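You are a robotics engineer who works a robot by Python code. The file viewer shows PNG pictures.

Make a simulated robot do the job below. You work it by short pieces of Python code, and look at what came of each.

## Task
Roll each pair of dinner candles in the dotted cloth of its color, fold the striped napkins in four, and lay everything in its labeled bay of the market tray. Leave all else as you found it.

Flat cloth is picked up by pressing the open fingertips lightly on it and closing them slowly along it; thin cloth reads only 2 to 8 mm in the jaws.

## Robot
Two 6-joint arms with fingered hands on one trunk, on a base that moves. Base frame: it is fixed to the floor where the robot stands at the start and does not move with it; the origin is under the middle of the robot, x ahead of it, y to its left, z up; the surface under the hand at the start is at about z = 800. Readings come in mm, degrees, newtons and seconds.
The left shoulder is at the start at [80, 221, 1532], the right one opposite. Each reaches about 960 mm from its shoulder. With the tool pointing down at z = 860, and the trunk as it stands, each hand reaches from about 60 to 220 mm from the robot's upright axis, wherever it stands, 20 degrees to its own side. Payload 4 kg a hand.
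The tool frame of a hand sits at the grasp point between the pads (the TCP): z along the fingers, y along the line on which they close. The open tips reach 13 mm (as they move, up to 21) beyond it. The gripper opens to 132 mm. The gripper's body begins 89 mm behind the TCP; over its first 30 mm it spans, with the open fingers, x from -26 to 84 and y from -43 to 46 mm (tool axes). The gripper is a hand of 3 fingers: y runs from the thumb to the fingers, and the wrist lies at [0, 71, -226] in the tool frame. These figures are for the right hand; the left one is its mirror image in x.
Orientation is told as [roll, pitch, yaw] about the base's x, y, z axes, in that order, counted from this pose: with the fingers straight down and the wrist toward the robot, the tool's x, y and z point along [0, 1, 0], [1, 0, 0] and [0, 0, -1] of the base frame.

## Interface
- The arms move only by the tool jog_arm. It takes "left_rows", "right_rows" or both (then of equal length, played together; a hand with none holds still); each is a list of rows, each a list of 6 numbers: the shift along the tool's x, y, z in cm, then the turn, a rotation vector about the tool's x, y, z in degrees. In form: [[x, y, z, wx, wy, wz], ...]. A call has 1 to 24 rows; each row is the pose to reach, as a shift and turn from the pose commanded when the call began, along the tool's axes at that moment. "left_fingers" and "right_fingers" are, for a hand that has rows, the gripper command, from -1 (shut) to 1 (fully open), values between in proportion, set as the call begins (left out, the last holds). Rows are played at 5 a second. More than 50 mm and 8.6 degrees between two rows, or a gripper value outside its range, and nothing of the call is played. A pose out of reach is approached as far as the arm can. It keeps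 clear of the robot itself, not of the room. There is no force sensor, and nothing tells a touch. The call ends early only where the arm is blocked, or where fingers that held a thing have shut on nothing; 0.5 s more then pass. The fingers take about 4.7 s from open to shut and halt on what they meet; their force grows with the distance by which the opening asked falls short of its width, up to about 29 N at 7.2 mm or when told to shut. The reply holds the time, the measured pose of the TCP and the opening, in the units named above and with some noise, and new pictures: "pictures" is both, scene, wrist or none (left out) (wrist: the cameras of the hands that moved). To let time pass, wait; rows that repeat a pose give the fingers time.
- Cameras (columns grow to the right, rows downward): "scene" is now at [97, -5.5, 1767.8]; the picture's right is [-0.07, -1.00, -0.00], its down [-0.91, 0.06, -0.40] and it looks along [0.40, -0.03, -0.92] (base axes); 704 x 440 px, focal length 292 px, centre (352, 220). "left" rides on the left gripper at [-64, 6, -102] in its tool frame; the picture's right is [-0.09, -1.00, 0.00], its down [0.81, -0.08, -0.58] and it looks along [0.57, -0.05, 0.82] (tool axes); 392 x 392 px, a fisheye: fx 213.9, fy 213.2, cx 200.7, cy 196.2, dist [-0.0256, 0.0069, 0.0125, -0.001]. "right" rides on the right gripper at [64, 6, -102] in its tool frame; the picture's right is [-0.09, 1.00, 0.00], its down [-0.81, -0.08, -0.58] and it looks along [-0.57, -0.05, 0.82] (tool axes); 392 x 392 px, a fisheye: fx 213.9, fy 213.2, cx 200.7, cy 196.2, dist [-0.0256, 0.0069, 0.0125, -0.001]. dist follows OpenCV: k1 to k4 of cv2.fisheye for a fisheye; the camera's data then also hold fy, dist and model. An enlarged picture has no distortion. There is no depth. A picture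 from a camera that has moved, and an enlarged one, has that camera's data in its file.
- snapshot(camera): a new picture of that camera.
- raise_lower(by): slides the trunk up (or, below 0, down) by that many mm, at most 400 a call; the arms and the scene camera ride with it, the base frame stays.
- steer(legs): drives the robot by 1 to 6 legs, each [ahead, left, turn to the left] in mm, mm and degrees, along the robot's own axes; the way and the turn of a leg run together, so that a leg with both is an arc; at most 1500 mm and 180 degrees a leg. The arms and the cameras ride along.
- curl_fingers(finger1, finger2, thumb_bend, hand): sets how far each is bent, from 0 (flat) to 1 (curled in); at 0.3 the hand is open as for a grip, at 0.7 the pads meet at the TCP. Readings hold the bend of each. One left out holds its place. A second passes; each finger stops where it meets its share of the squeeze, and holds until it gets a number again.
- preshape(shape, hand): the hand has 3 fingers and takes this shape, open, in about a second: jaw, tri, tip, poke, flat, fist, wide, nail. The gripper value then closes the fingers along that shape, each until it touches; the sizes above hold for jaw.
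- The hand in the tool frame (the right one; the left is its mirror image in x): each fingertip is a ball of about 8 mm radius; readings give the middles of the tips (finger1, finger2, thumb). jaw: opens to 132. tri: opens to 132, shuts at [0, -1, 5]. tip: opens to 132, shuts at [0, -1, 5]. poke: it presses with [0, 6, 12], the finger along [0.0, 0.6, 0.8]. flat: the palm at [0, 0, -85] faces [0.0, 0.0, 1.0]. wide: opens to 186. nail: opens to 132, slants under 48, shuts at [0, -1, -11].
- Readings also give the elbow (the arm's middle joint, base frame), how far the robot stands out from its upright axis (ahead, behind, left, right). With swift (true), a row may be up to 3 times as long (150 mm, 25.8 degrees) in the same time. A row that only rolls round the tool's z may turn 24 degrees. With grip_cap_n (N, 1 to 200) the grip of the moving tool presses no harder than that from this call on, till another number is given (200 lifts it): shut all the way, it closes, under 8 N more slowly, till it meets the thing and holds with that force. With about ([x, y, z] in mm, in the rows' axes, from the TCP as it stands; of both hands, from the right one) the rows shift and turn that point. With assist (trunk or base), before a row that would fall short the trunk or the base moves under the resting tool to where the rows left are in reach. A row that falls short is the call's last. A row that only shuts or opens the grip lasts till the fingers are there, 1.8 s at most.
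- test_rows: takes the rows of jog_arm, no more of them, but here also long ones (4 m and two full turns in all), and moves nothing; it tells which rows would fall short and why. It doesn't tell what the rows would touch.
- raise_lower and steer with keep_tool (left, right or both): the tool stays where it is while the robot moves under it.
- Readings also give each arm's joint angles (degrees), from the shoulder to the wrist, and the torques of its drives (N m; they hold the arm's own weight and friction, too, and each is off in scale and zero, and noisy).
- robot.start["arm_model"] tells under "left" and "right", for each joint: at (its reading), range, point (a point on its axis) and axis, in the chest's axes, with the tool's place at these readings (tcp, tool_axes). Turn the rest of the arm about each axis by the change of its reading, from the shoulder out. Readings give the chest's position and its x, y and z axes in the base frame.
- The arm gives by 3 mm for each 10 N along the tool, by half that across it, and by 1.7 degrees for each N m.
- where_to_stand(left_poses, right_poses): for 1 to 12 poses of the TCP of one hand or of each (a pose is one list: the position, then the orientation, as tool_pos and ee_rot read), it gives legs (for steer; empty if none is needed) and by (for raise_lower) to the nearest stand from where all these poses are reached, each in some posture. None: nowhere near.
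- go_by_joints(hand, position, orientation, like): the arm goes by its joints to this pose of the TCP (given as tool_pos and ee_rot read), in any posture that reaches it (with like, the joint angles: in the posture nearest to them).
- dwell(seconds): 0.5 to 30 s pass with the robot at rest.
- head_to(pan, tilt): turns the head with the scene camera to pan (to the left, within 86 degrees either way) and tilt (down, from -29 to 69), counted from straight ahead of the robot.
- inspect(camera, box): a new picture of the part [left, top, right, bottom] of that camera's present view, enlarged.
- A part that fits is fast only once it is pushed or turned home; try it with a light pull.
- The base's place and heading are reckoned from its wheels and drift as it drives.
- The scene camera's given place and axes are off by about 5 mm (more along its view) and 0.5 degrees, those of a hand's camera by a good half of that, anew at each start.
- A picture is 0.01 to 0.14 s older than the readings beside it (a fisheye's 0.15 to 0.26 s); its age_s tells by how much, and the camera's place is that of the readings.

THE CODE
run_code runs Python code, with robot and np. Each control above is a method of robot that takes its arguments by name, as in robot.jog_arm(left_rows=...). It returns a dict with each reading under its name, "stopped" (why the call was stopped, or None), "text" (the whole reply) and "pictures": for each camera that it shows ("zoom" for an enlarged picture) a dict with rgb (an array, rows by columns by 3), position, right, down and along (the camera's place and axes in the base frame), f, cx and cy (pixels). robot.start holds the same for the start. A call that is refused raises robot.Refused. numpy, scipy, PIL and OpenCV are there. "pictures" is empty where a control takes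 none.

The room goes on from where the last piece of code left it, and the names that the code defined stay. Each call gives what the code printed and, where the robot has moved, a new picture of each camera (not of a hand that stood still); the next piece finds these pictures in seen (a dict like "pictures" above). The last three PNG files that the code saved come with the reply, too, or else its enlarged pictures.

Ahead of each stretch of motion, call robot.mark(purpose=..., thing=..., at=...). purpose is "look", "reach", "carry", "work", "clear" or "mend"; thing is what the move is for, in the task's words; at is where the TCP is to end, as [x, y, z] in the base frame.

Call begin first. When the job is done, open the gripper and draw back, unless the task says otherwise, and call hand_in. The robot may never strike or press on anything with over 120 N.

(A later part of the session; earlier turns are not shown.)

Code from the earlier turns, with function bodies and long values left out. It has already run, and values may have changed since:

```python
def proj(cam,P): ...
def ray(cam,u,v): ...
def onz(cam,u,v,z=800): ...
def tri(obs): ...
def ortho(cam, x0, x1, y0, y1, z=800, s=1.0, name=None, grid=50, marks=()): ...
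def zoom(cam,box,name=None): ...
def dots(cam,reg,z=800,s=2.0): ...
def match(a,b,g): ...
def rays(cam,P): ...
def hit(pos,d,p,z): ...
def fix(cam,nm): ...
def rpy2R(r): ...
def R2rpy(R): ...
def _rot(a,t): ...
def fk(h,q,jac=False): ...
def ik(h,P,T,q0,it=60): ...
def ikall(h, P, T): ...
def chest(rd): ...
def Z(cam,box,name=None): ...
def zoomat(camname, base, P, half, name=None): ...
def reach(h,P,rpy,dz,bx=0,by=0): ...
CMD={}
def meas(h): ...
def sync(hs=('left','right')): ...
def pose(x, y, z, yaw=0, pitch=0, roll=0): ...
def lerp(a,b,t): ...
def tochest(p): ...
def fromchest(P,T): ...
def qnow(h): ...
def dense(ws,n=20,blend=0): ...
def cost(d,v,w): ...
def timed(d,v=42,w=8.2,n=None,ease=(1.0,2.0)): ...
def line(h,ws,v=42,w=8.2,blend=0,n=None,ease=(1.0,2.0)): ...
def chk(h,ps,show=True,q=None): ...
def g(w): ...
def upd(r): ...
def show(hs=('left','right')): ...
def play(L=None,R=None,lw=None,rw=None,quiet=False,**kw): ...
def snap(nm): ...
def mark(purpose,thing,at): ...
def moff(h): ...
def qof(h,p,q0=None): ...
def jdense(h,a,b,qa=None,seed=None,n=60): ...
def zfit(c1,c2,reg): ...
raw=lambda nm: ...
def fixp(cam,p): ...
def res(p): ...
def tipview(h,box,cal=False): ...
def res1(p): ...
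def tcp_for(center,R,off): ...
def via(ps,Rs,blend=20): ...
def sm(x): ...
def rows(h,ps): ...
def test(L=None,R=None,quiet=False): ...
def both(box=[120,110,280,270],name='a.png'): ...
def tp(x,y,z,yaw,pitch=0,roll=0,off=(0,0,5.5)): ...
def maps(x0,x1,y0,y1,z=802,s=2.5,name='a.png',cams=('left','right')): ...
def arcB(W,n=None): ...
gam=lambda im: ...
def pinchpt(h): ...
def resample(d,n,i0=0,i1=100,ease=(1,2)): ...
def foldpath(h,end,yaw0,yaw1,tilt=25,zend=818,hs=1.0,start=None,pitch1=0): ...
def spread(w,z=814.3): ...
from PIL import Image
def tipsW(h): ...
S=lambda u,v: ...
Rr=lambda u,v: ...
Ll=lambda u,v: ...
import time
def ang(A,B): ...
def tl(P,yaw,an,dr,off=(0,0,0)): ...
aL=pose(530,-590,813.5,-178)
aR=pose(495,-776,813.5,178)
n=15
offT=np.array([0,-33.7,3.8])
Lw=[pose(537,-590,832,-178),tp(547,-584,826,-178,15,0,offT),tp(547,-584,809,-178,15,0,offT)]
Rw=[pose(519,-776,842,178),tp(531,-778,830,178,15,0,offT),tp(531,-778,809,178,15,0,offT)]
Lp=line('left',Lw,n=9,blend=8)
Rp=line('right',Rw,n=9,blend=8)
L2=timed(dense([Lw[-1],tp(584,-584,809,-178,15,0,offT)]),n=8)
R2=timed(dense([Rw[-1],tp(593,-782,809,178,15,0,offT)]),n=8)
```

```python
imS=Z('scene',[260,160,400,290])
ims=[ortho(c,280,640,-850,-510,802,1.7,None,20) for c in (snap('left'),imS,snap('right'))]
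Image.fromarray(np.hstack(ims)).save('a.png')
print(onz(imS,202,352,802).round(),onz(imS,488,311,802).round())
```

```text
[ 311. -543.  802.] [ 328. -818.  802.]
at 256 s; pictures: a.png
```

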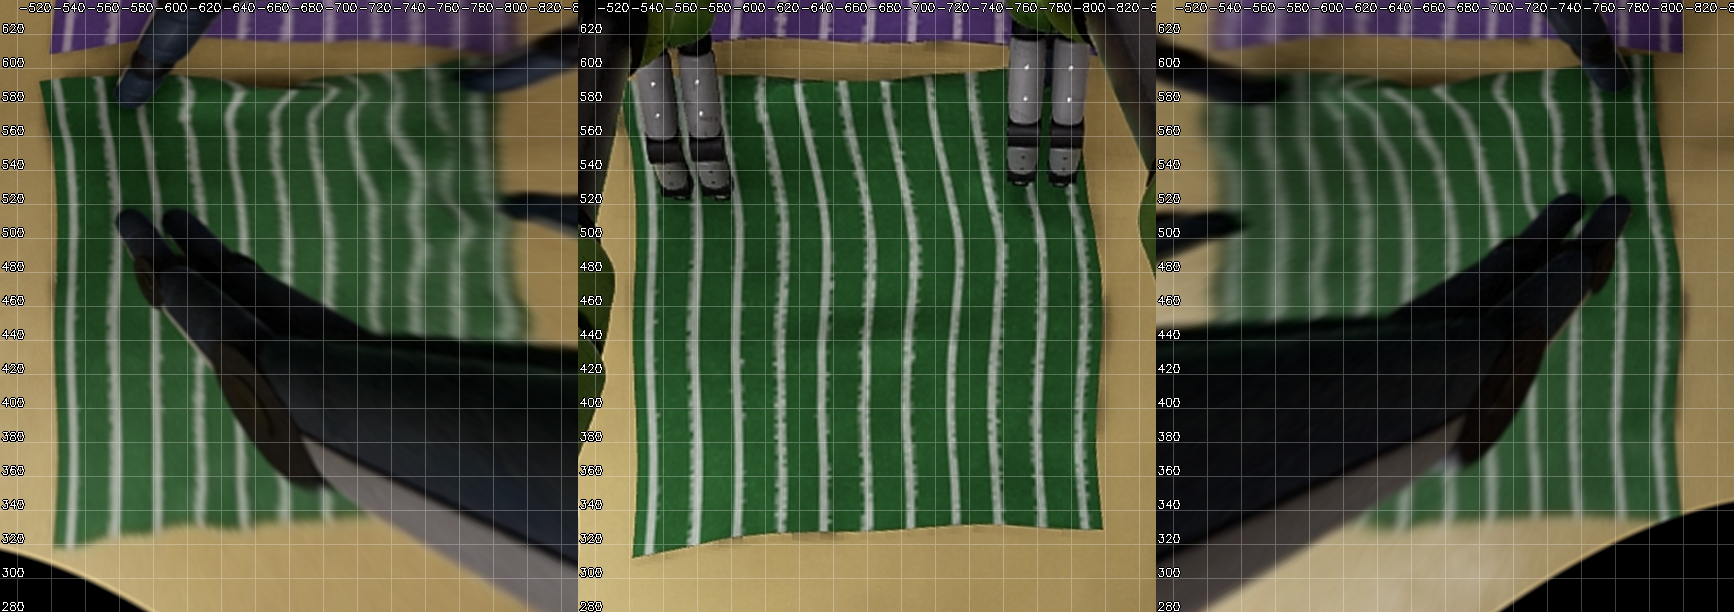

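```python
def ikbest(h,p,dz=0,dxy=(0,0)):
    P,R_=p; P=P-np.array([dxy[0],dxy[1],dz]); out=[]
    q0=qnow(h).copy()
    for q6 in (-150,-60,30,120):
        for q4 in (-40,40):
            q=q0.copy(); q[-1]=q6; q[3]=q4; q[4]=-70; q[2]=100
            q,e=qof(h,(P,R_),q)
            if e<1.5 and q[4]<0 and not any(np.abs(q-o).max()<3 for o in out): out.append(q)
    return [o.round().astype(int).tolist() for o in out]
print(qnow('left'))
for dz in (0,-100,-200):
  for x in (390,530):
    for h in ('left','right'):
      for yw in (90,-90):
        print(dz,x,h,yw,ikbest(h,pose(x,-680,813,yw),dz),ikbest(h,pose(x,-680,930,yw),dz))
for dz in (-100,-150,-200,-250):
    print(dz,'purple',ikbest('left',pose(757,-578,813,-178),dz),ikbest('right',pose(757,-780,813,178),dz),'lay',ikbest('left',pose(480,-578,925,-178,-10),dz),ikbest('right',pose(480,-780,925,178,-10),dz))
```

```text
[  -8.6   21.7   58.4   -6.6  -55.3 -166.1]
0 390 left 90 [[-16, -2, 85, 40, -75, 99]] [[-16, -3, 106, 38, -90, 111]]
0 390 left -90 [[-35, 8, 74, -33, -105, -57]] []
0 390 right 90 [[-44, 20, 58, -29, -106, -47]] []
0 390 right -90 [[-30, 5, 78, 38, -66, 109]] [[-30, 4, 99, 35, -82, 121]]
0 530 left 90 [[-11, 22, 55, 41, -72, 90]] [[-11, 18, 79, 39, -89, 104]]
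0 530 left -90 [[-26, 34, 34, -35, -89, -56]] [[-26, 27, 67, -38, -110, -71]]
0 530 right 90 [] [[-35, 37, 49, -34, -108, -60]]
0 530 right -90 [[-22, 29, 42, 43, -62, 94]] [[-22, 24, 71, 37, -80, 110]]
-100 390 left 90 [[-16, -3, 103, 38, -88, 110]] [[-16, 2, 119, 39, -103, 122]]
-100 390 left -90 [] []
-100 390 right 90 [] []
-100 390 right -90 [[-30, 3, 96, 35, -80, 119]] [[-30, 7, 112, 34, -96, 130]]
-100 530 left 90 [[-11, 18, 77, 39, -86, 103]] [[-11, 21, 93, 40, -101, 114]]
-100 530 left -90 [[-26, 27, 64, -37, -107, -69]] []
-100 530 right 90 [[-35, 38, 44, -33, -105, -58]] []
-100 530 right -90 [[-22, 24, 68, 38, -78, 108]] [[-22, 26, 85, 37, -93, 120]]
-200 390 left 90 [[-16, 1, 117, 39, -101, 120]] []
-200 390 left -90 [] []
-200 390 right 90 [] []
-200 390 right -90 [[-30, 6, 110, 34, -93, 128]] [[-30, 15, 120, 37, -109, 140]]
-200 530 left 90 [[-11, 20, 91, 39, -99, 113]] [[-11, 27, 101, 43, -112, 124]]
-200 530 left -90 [] []
-200 530 right 90 [] []
-200 530 right -90 [[-22, 25, 83, 37, -91, 118]] [[-22, 32, 93, 38, -104, 128]]
-100 purple [] [] lay [[-12, -3, 120, -12, -69, -166]] [[-27, 2, 114, -23, -72, -153]]
-150 purple [[-6, 52, 27, -9, -40, -167]] [] lay [[-12, 0, 126, -11, -77, -168]] [[-27, 5, 120, -22, -80, -156]]
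-200 purple [[-6, 48, 43, -7, -52, -169]] [[-15, 57, 25, -15, -45, -156]] lay [[-12, 5, 130, -11, -86, -169]] [[-27, 10, 124, -21, -88, -159]]
-250 purple [[-6, 48, 51, -6, -60, -170]] [[-15, 54, 40, -13, -56, -160]] lay [[-12, 11, 134, -11, -95, -171]] [[-27, 15, 127, -22, -96, -162]]
at 256 s; pictures: none, as the robot has not moved
```

```python
def lifted(h,dz): return (CMD[h][0]+np.array([0,0,dz]),CMD[h][1])
Lw=[lifted('left',18),pose(459,-578,838,-180),pose(459,-578,812.8,-180)]
Rw=[lifted('right',18),pose(469,-781,838,180),pose(469,-781,812.8,180)]
Lp=line('left',Lw,n=10,blend=14); Rp=line('right',Rw,n=10,blend=14)
e=[chk('left',Lp)[0],chk('right',Rp)[0]]; assert max(e)<2
mark('reach','green napkin',Lp[-1][0])
play(L=Lp,R=Rp,lw=60,rw=60)
maps(280,640,-850,-510,z=802,s=2.0,name='a.png')
mark('work','green napkin',Lp[-1][0])
play(L=[Lp[-1]]*12,R=[Rp[-1]]*12,lw=0,rw=0,grip_cap_n=15)
both([70,60,330,320],'b.png')
imS=Z('scene',[260,160,400,290],'c.png')
```

```text
left 10 rows; ik err 0.2 qmin [ -11.   -3.   60.  -11.  -58. -167.] qmax [  -9.   21.   89.   -6.  -45. -163.] zmin 813
right 10 rows; ik err 0.2 qmin [ -25.    4.   48.  -21.  -57. -155.] qmax [ -19.   29.   82.  -11.  -48. -146.] zmin 813
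left [459.0, -576.6, 815.0] [-0.1, 0.0, -179.8] w 59.8 err [0.  1.4 2.2] tips [[-11.8, 37.2, 5.0], [11.7, 38.6, 4.7], [-0.4, -39.0, 4.3]] q [ -11.   -3.   87.  -11.  -45. -163.] tq [0.9, 6.3, 0.91, 5.04, -0.12, 0.28, -0.19]
right [468.3, -782.3, 815.2] [0.3, 0.1, 180.0] w 60.1 err [-0.7 -1.3  2.4] tips [[12.3, 36.9, 5.0], [-12.4, 36.8, 5.2], [-0.7, -39.5, 4.0]] q [ -25.    4.   80.  -22.  -48. -146.] tq [0.81, 8.88, -0.2, 4.0, -0.17, -0.11, -0.01]
t 259.0 chest [-39.0, -726.0, 1491.6] stopped None
left [459.1, -577.0, 815.1] [0.0, 0.1, -179.8] w 0.0 err [0.1 1.  2.3] tips [[-12.0, 4.6, 5.3], [12.6, 7.8, 5.3], [-0.2, -8.7, 4.1]] q [ -11.   -3.   87.  -11.  -45. -163.] tq [0.8, 7.27, 1.45, 5.5, -0.34, 0.38, -0.22]
right [468.6, -781.8, 815.5] [0.3, 0.2, -180.0] w 0.0 err [-0.4 -0.8  2.7] tips [[12.2, 5.3, 5.2], [-12.5, 6.2, 5.4], [-0.4, -8.3, 4.4]] q [ -26.    4.   80.  -22.  -48. -146.] tq [1.39, 9.3, -0.26, 4.03, -0.66, -0.05, -0.09]
t 264.7 chest [-39.2, -726.1, 1491.5] stopped None
at 265 s; pictures: scene, right, left, a.png, b.png, c.png
```

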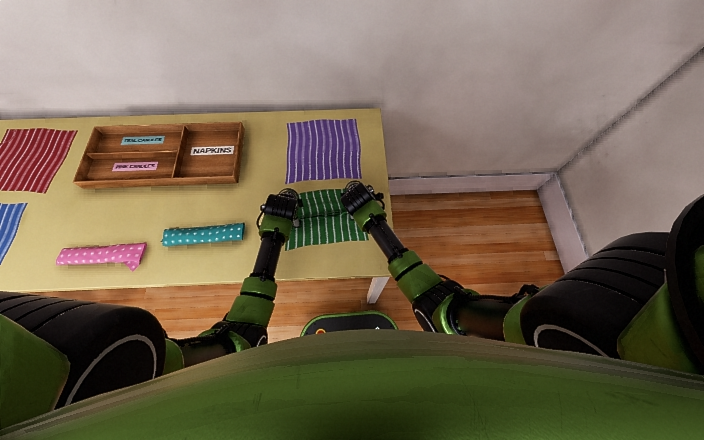

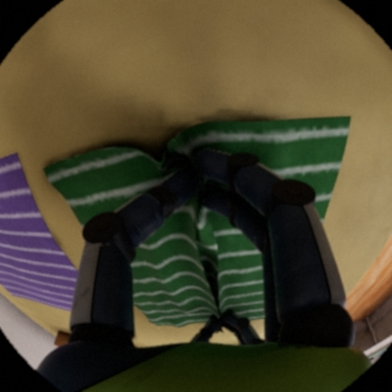

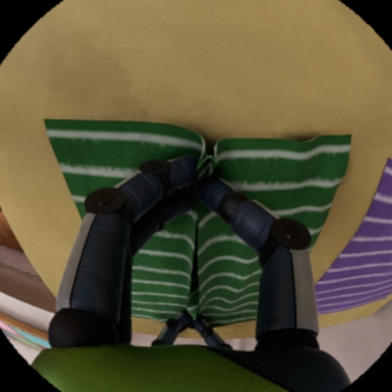

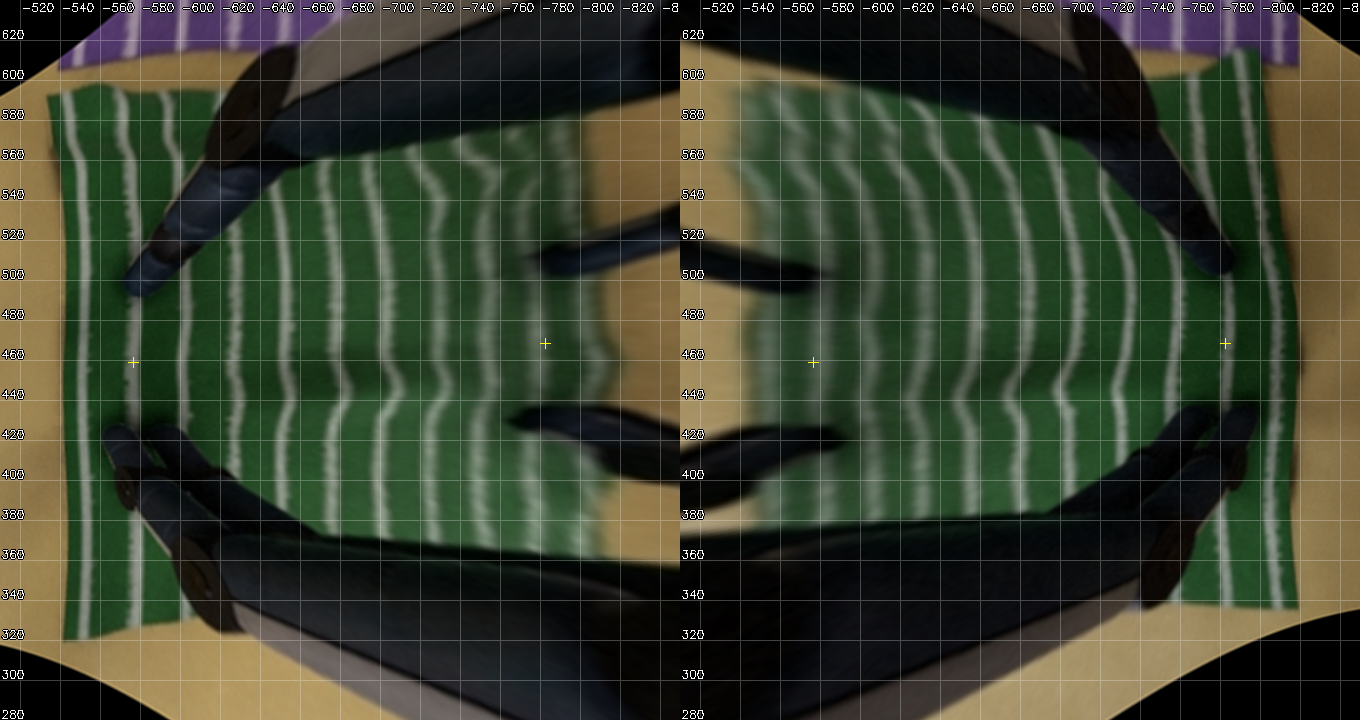

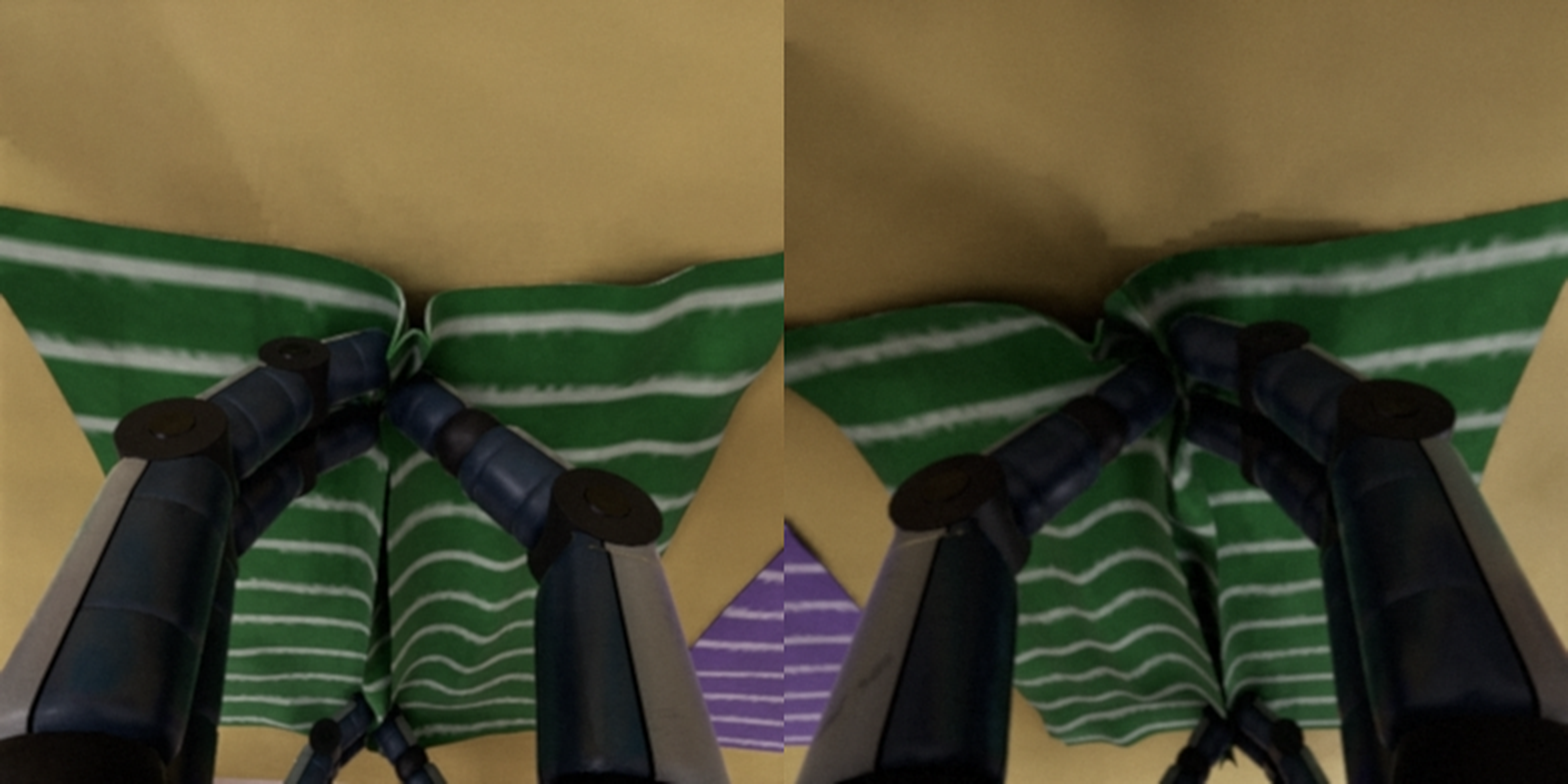

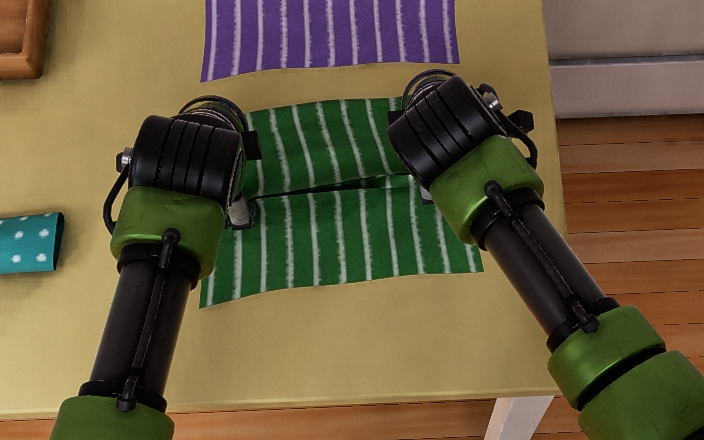

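```python
offL=pinchpt('left')[1]; offR=pinchpt('right')[1]
Lp=line('left',[tp(455,-579,860,-180,0,0,offL),tp(440,-579,930,-180,0,0,offL)],n=9,blend=20)
Rp=line('right',[tp(461,-781,860,180,0,0,offR),tp(440,-781,930,180,0,0,offR)],n=9,blend=20)
mark('work','green napkin',Lp[-1][0])
play(L=Lp,R=Rp)
time.sleep(0.5)
both([110,80,300,340],'b.png')
imS=Z('scene',[270,180,390,270],'c.png')
```

```text
left [438.2, -577.8, 936.0] [-0.1, 0.1, -179.8] w 0.0 err [-0.6  1.2  1. ] tips [[-12.0, 4.6, 5.3], [12.3, 6.8, 4.8], [-0.2, -8.7, 4.1]] q [ -12.   -7.  111.   -9.  -65. -166.] tq [1.01, 6.65, 1.01, 7.94, -0.49, 0.37, -0.28]
right [437.5, -782.2, 935.5] [0.4, 0.1, -180.0] w 0.0 err [-1.2 -1.2  0.5] tips [[12.2, 5.3, 5.2], [-12.5, 6.2, 5.4], [-0.4, -8.3, 4.4]] q [ -28.   -2.  106.  -19.  -68. -152.] tq [1.77, 9.21, -0.19, 5.56, -0.78, 0.14, -0.18]
t 266.9 chest [-38.5, -726.0, 1491.4] stopped None
at 268 s; pictures: scene, right, left, b.png, c.png
```

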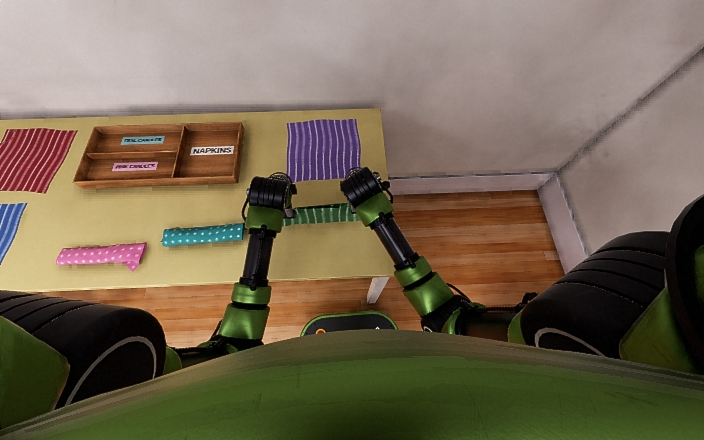

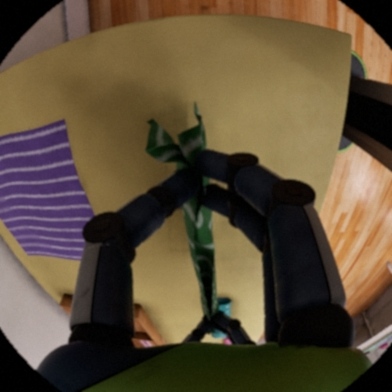

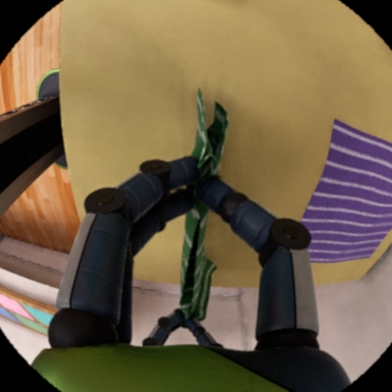

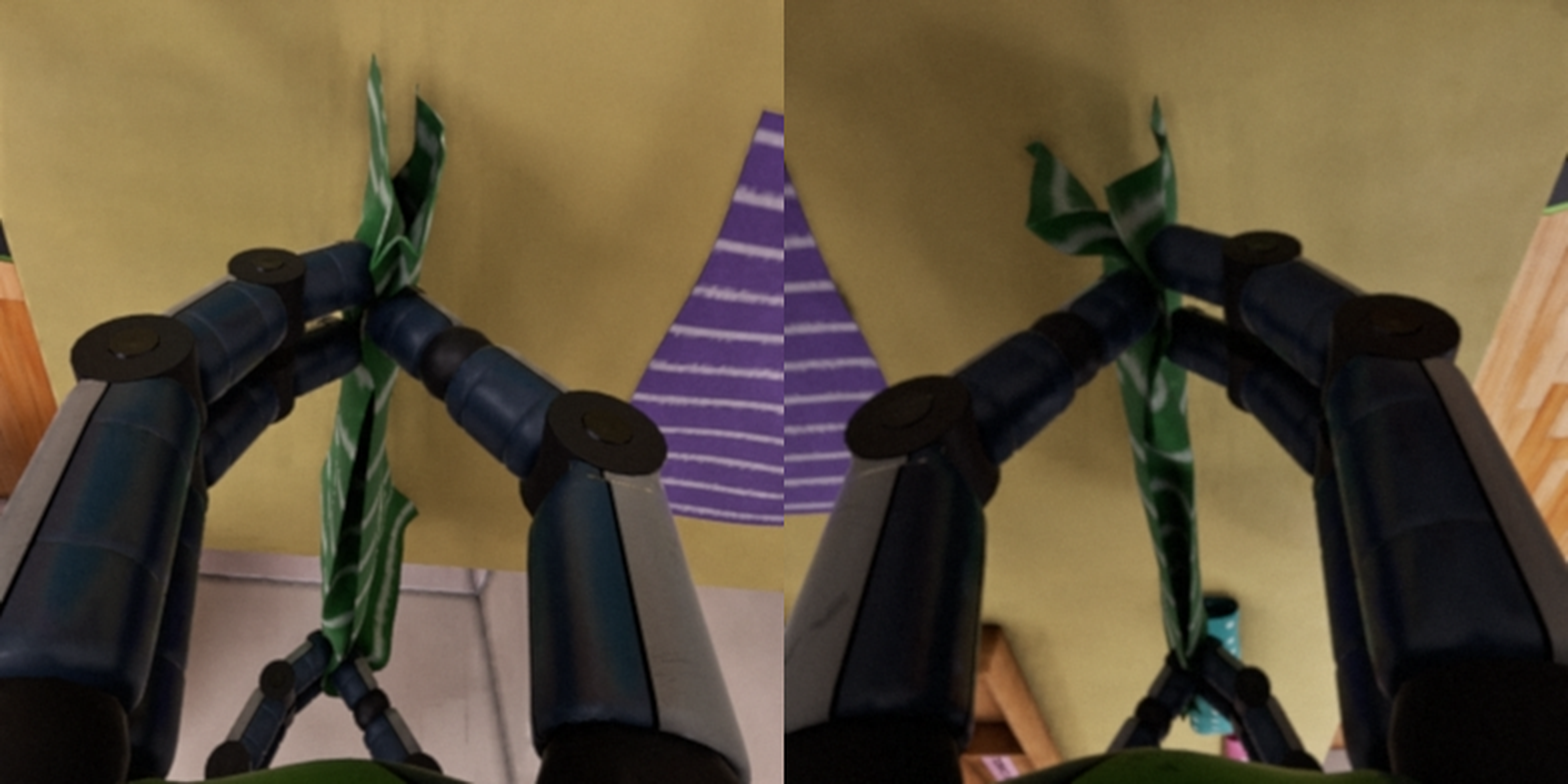

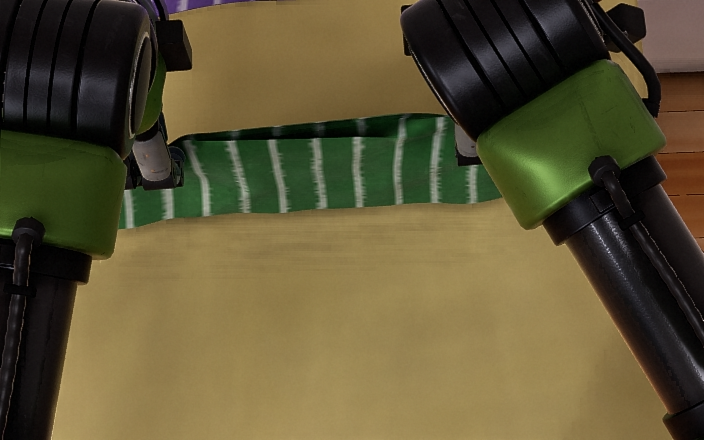

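```python
def laypath(h,off,y,yaw,xs,xe,z0=932,p1=-25):
    return [tp(xs,y,z0,yaw,0,0,off),tp(xs-50,y,z0-38,yaw,p1*.4,0,off),tp(xe+25,y,832,yaw,p1*.9,0,off),tp(xe,y,822,yaw,p1,0,off)]
Lw=laypath('left',offL,-579,-179,600,470); Rw=laypath('right',offR,-781,179,600,470)
Lp=line('left',Lw[:1],n=7)+timed(dense(Lw,blend=20),n=10); Rp=line('right',Rw[:1],n=7)+timed(dense(Rw,blend=20),n=10)
e=[chk('left',Lp)[0],chk('right',Rp)[0]]; assert max(e)<2
mark('work','green napkin',Lp[-1][0])
play(L=Lp,R=Rp)
maps(400,640,-850,-510,z=804,s=2.0,name='a.png')
both([70,60,330,320],'b.png')
imS=Z('scene',[260,160,400,290],'c.png')
```

```text
left 17 rows; ik err 0.3 qmin [ -15.  -13.   82.  -50.  -65. -169.] qmax [  -8.   17.  109.   -7.  -20. -124.] zmin 826
right 17 rows; ik err 0.1 qmin [ -32.   -7.   76.  -63.  -68. -157.] qmax [ -19.   22.  103.  -14.  -33. -105.] zmin 826
left [466.4, -578.1, 826.9] [0.3, 24.8, -179.2] w 0.0 err [-0.4  0.9  0.9] tips [[-12.0, 4.6, 5.3], [12.3, 6.8, 4.8], [-0.2, -8.7, 4.1]] q [ -15.  -13.   90.  -49.  -19. -125.] tq [1.22, 4.48, 0.51, 6.6, -0.49, 0.25, -0.3]
right [465.9, -782.2, 826.0] [-0.4, 25.0, 178.9] w 0.0 err [-0.8 -1.2  0. ] tips [[12.2, 5.3, 5.2], [-12.5, 6.2, 5.4], [-0.4, -8.3, 4.4]] q [ -32.   -7.   84.  -64.  -33. -105.] tq [1.11, 7.0, -0.17, 4.97, -1.06, -0.54, -0.11]
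t 272.1 chest [-39.0, -726.1, 1491.4] stopped None
at 272 s; pictures: scene, right, left, a.png, b.png, c.png
```

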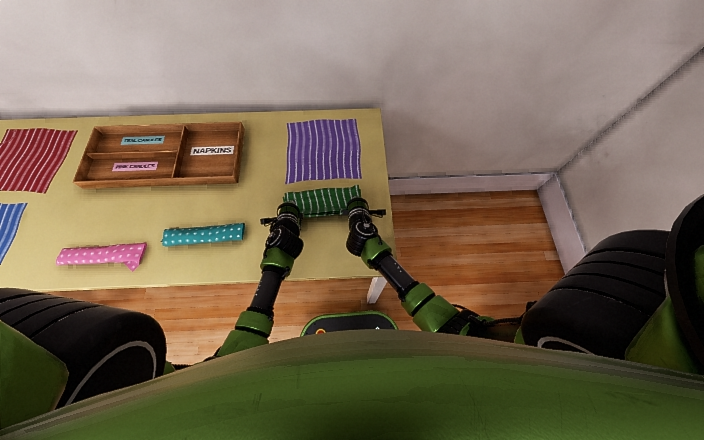

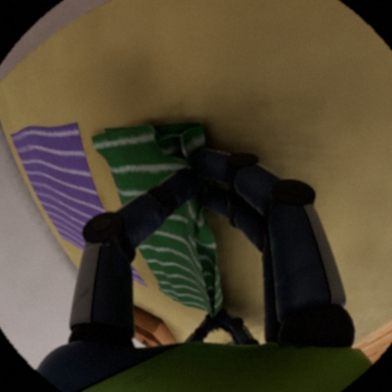

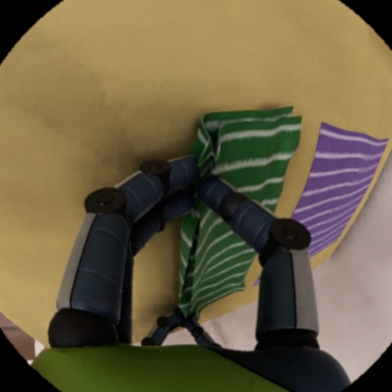

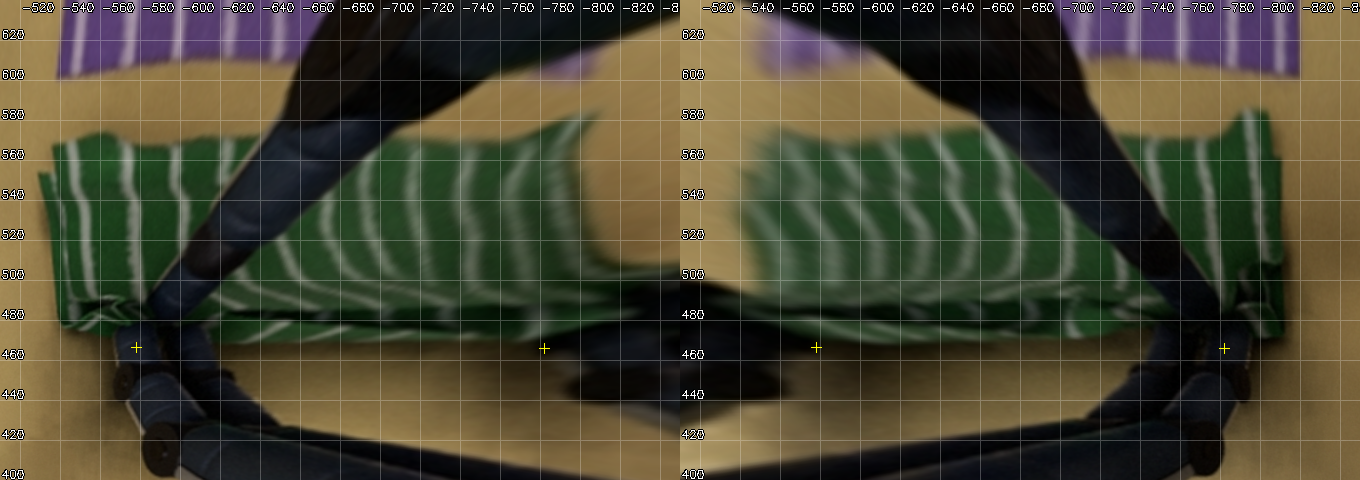

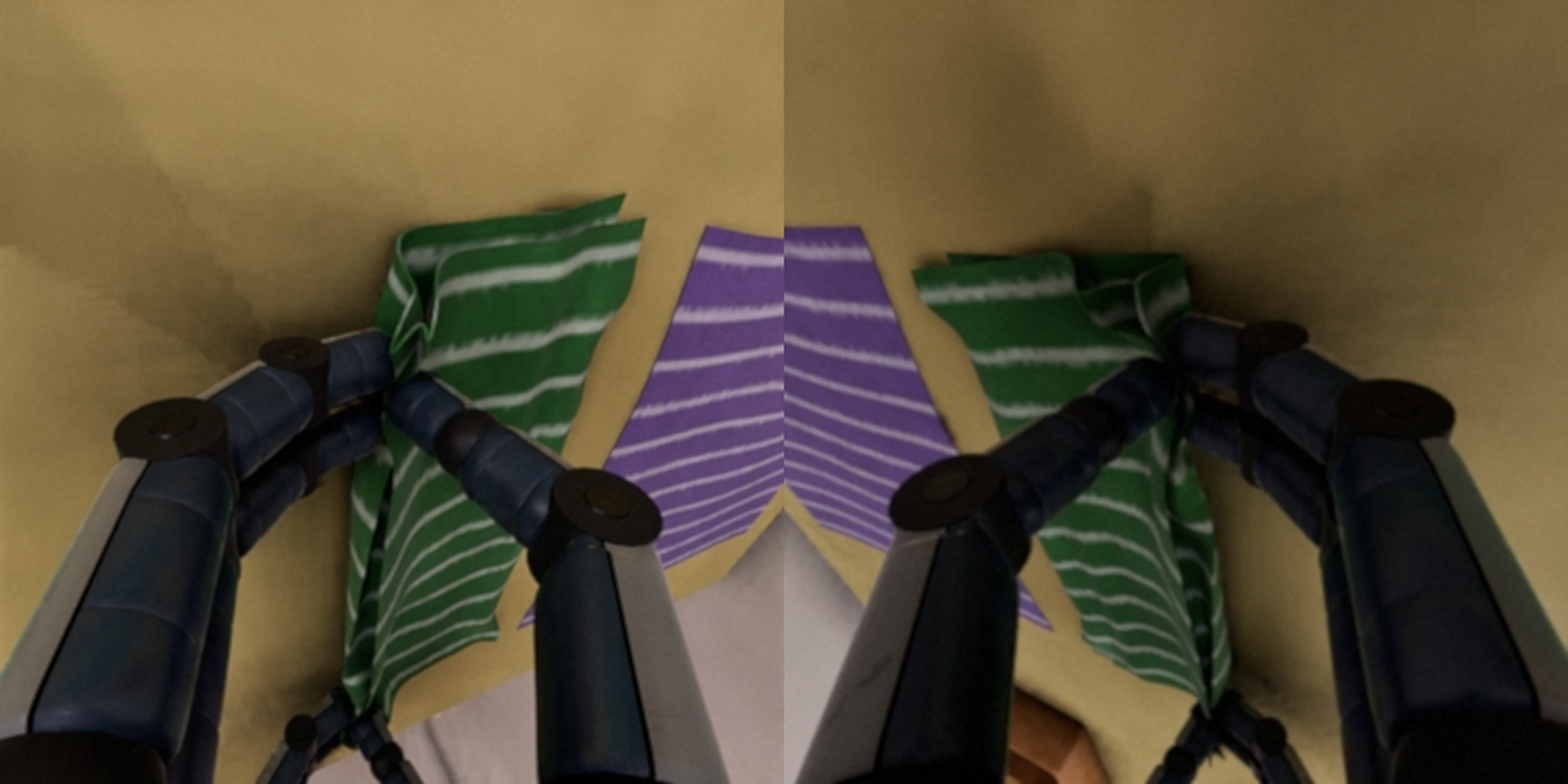

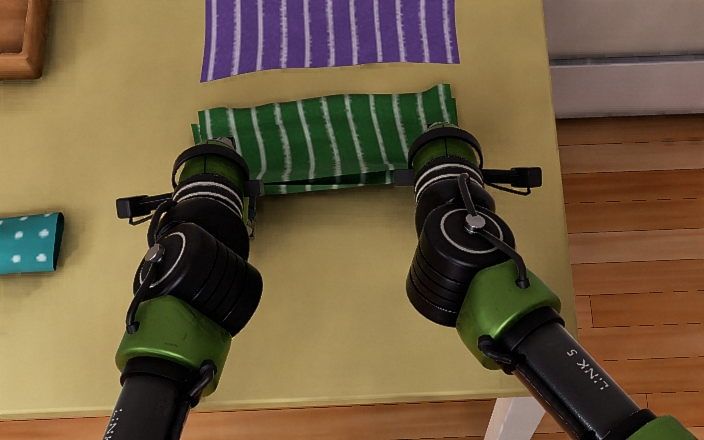

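```python
def shift(h,d): return (CMD[h][0]+np.array(d,float),CMD[h][1])
Lp=line('left',[shift('left',[-10,0,9]),shift('left',[-26,0,20]),shift('left',[-32,0,50])],n=10,blend=8)
Rp=line('right',[shift('right',[-10,0,9]),shift('right',[-26,0,20]),shift('right',[-32,0,50])],n=10,blend=8)
Lp=[shift('left',[-1,0,1])]*2+Lp; Rp=[shift('right',[-1,0,1])]*2+Rp
mark('clear','green napkin',Lp[-1][0])
play(L=Lp,R=Rp,lw=44,rw=60)
maps(400,640,-850,-510,z=804,s=2.0,name='a.png')
both([70,60,330,320],'b.png')
imS=Z('scene',[260,160,400,290],'c.png')
```

```text
left [434.2, -577.7, 877.0] [0.3, 24.8, -179.1] w 45.2 err [-0.6  1.3  1. ] tips [[-12.3, 30.3, 4.8], [12.1, 30.3, 5.1], [-0.5, -30.9, 3.1]] q [ -17.  -20.  104.  -40.  -26. -135.] tq [-0.19, 2.46, 0.44, 7.53, -0.15, 0.75, -0.07]
right [433.7, -782.1, 876.2] [-0.4, 24.9, 178.9] w 59.9 err [-1.  -1.1  0.2] tips [[11.5, 37.1, 5.6], [-11.5, 37.2, 5.6], [-0.1, -39.2, 3.0]] q [ -36.  -13.   98.  -56.  -40. -114.] tq [0.94, 5.75, -0.25, 5.63, -0.63, 0.18, -0.02]
t 274.9 chest [-39.4, -726.1, 1491.4] stopped None
at 275 s; pictures: scene, right, left, a.png, b.png, c.png
```

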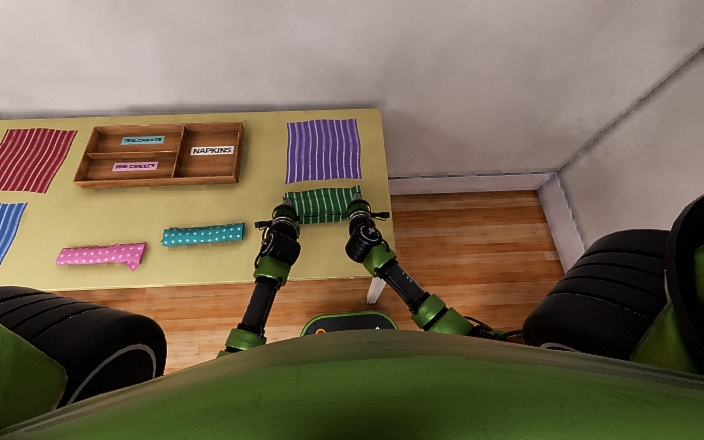

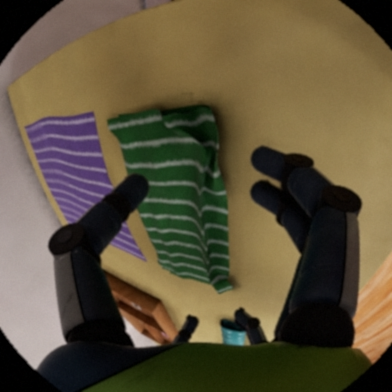

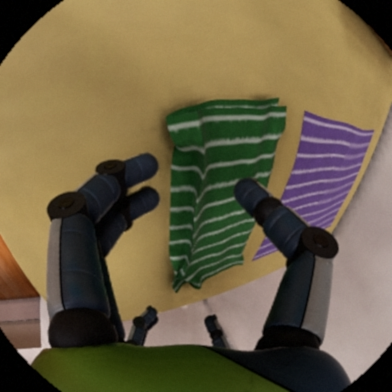

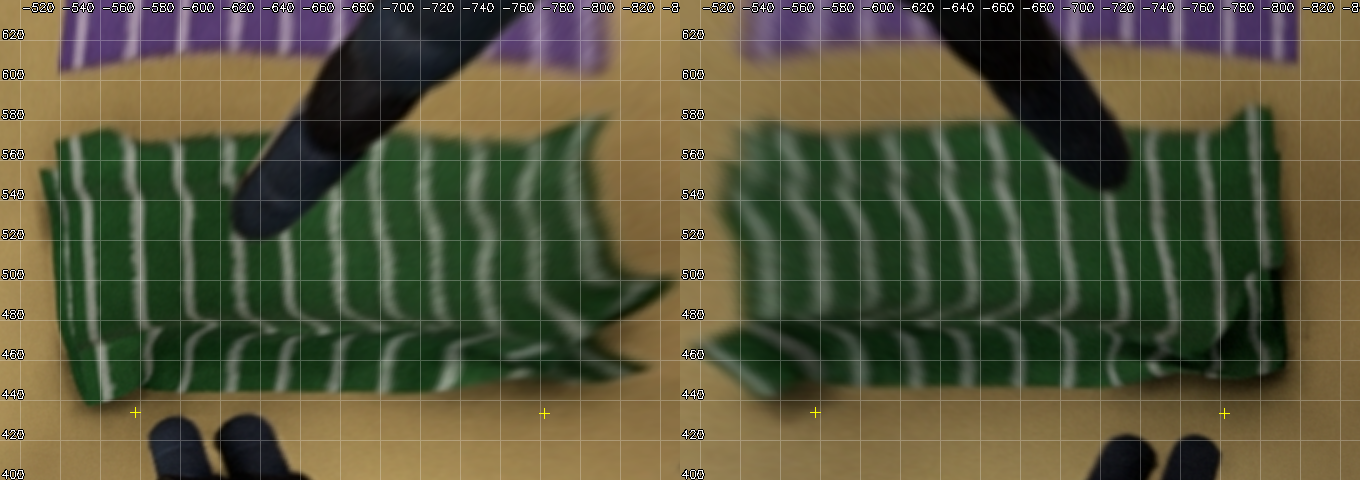

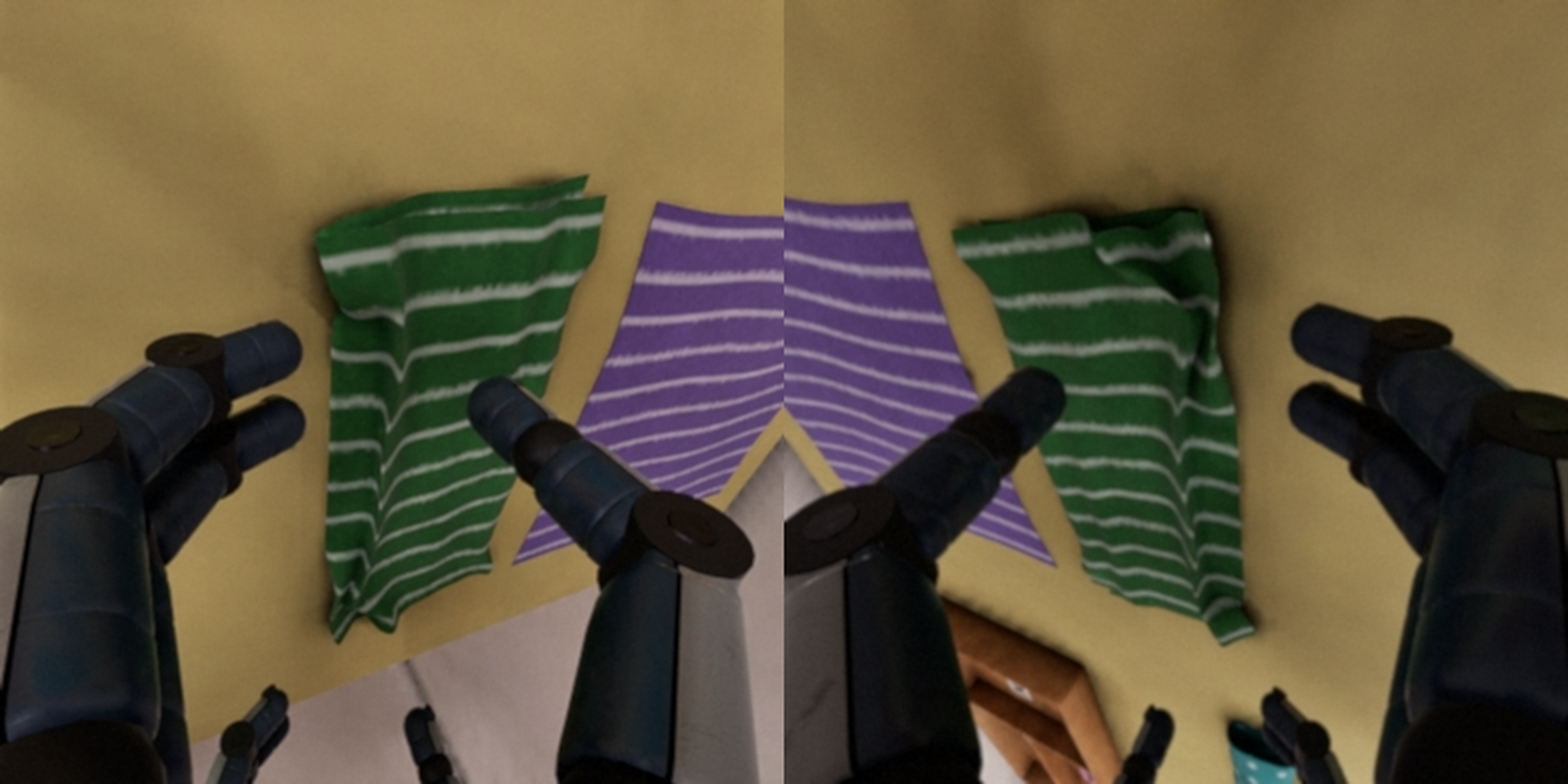

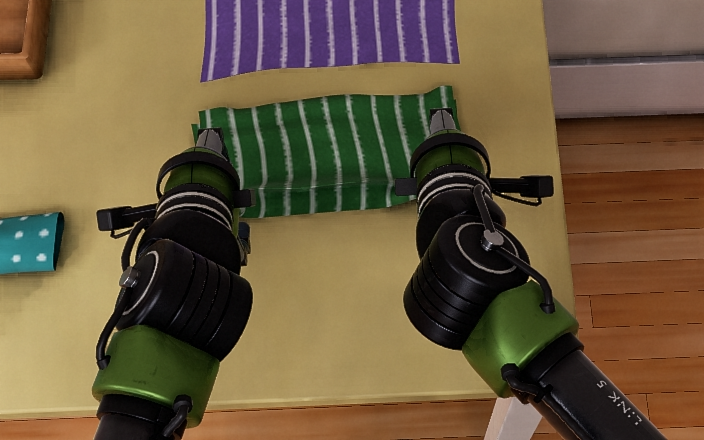

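```python
Lw=[pose(505,-679,848,-90),pose(505,-679,813.2,-90)]
Lp=line('left',[pose(470,-610,872,-135,-10)]+Lw,blend=22)
Rp=line('right',[pose(470,-925,905,168,-15)],n=9)
print(len(Lp))
e=[chk('left',Lp)[0],chk('right',Rp)[0]]; assert max(e)<2
fut=[tp(505,-679,860,-90),tp(520,-620,925,-90),tp(528,-520,925,-90),tp(528,-395,824,-90,0,-28)]
chk('left',fut,q=chk('left',Lp,False)[1][-1])
print(fut[-1][1][:,2].round(2))
test(L=Lp,R=Rp)
```

```text
14
left 14 rows; ik err 0.1 qmin [ -27.  -18.   45.  -47.  -99. -129.] qmax [-19.  28. 103. -35. -31. -58.] zmin 813
right 9 rows; ik err 0.1 qmin [ -34.  -14.   99.  -53.  -43. -152.] qmax [  -7.  -11.  106.  -20.  -39. -117.] zmin 878
left 4 rows; ik err 0.2 qmin [ -27.   18.   57.  -41. -109. -105.] qmax [ 18.  24.  81. -12. -76. -65.] zmin 829
[ 0.   -0.47 -0.88]
every row is in reach
left fingertips at the last pose, as now bent (base frame): [[493.0, -708.0, 809.0], [517.0, -708.0, 809.0], [505.0, -647.0, 810.0]]
right fingertips at the last pose, as now bent (base frame): [[433.0, -930.0, 891.0], [437.0, -907.0, 891.0], [507.0, -934.0, 912.0]]
at 275 s; pictures: scene
```

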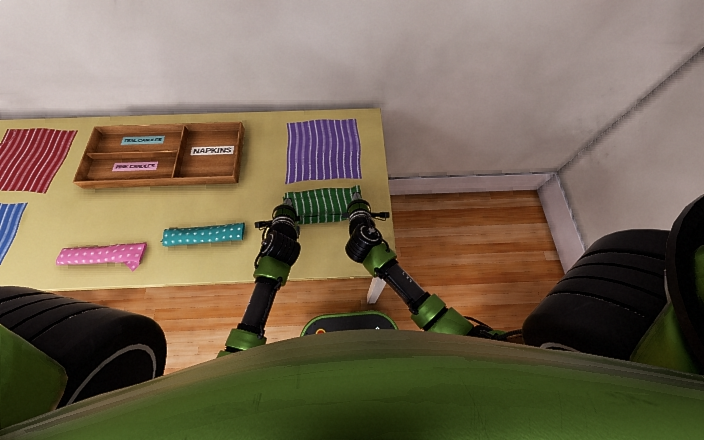

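```python
mark('reach','green napkin',Lp[-1][0])
play(L=Lp,R=Rp,lw=46)
maps(400,640,-850,-510,z=804,s=2.0,name='a.png')
mark('work','green napkin',Lp[-1][0])
play(L=[Lp[-1]]*10,lw=0,grip_cap_n=15)
both([70,60,330,320],'b.png')
imS=Z('scene',[260,160,400,290],'c.png')
```

```text
left [505.1, -678.7, 815.1] [0.1, 0.1, -89.9] w 46.9 err [0.1 0.3 1.9] tips [[-12.1, 31.6, 5.1], [12.1, 30.3, 5.1], [0.2, -31.7, 4.0]] q [-27.  27.  46. -35. -94. -58.] tq [0.82, 15.82, 1.76, 4.37, -0.29, 0.0, -0.02]
right [469.0, -926.8, 905.7] [-3.0, 14.8, 167.6] w 59.9 err [-1.  -1.8  0.7] tips [[11.5, 37.1, 5.6], [-11.5, 37.2, 5.6], [-0.1, -39.2, 3.0]] q [  -8.  -11.  106.  -20.  -42. -152.] tq [0.95, 7.34, -0.14, 5.52, -0.33, 0.78, 0.04]
t 278.3 chest [-38.4, -727.1, 1491.5] stopped None
left [505.9, -679.3, 816.3] [0.2, 0.2, -90.0] w 0.0 err [ 0.9 -0.3  3.1] tips [[-11.9, 6.4, 4.8], [12.0, 5.7, 6.1], [0.3, -6.9, 3.8]] q [-27.  27.  46. -35. -94. -58.] tq [1.19, 14.64, 1.67, 3.56, -0.42, -0.06, 0.07]
t 283.1 chest [-38.4, -727.5, 1491.4] stopped None
at 283 s; pictures: scene, right, left, a.png, b.png, c.png
```

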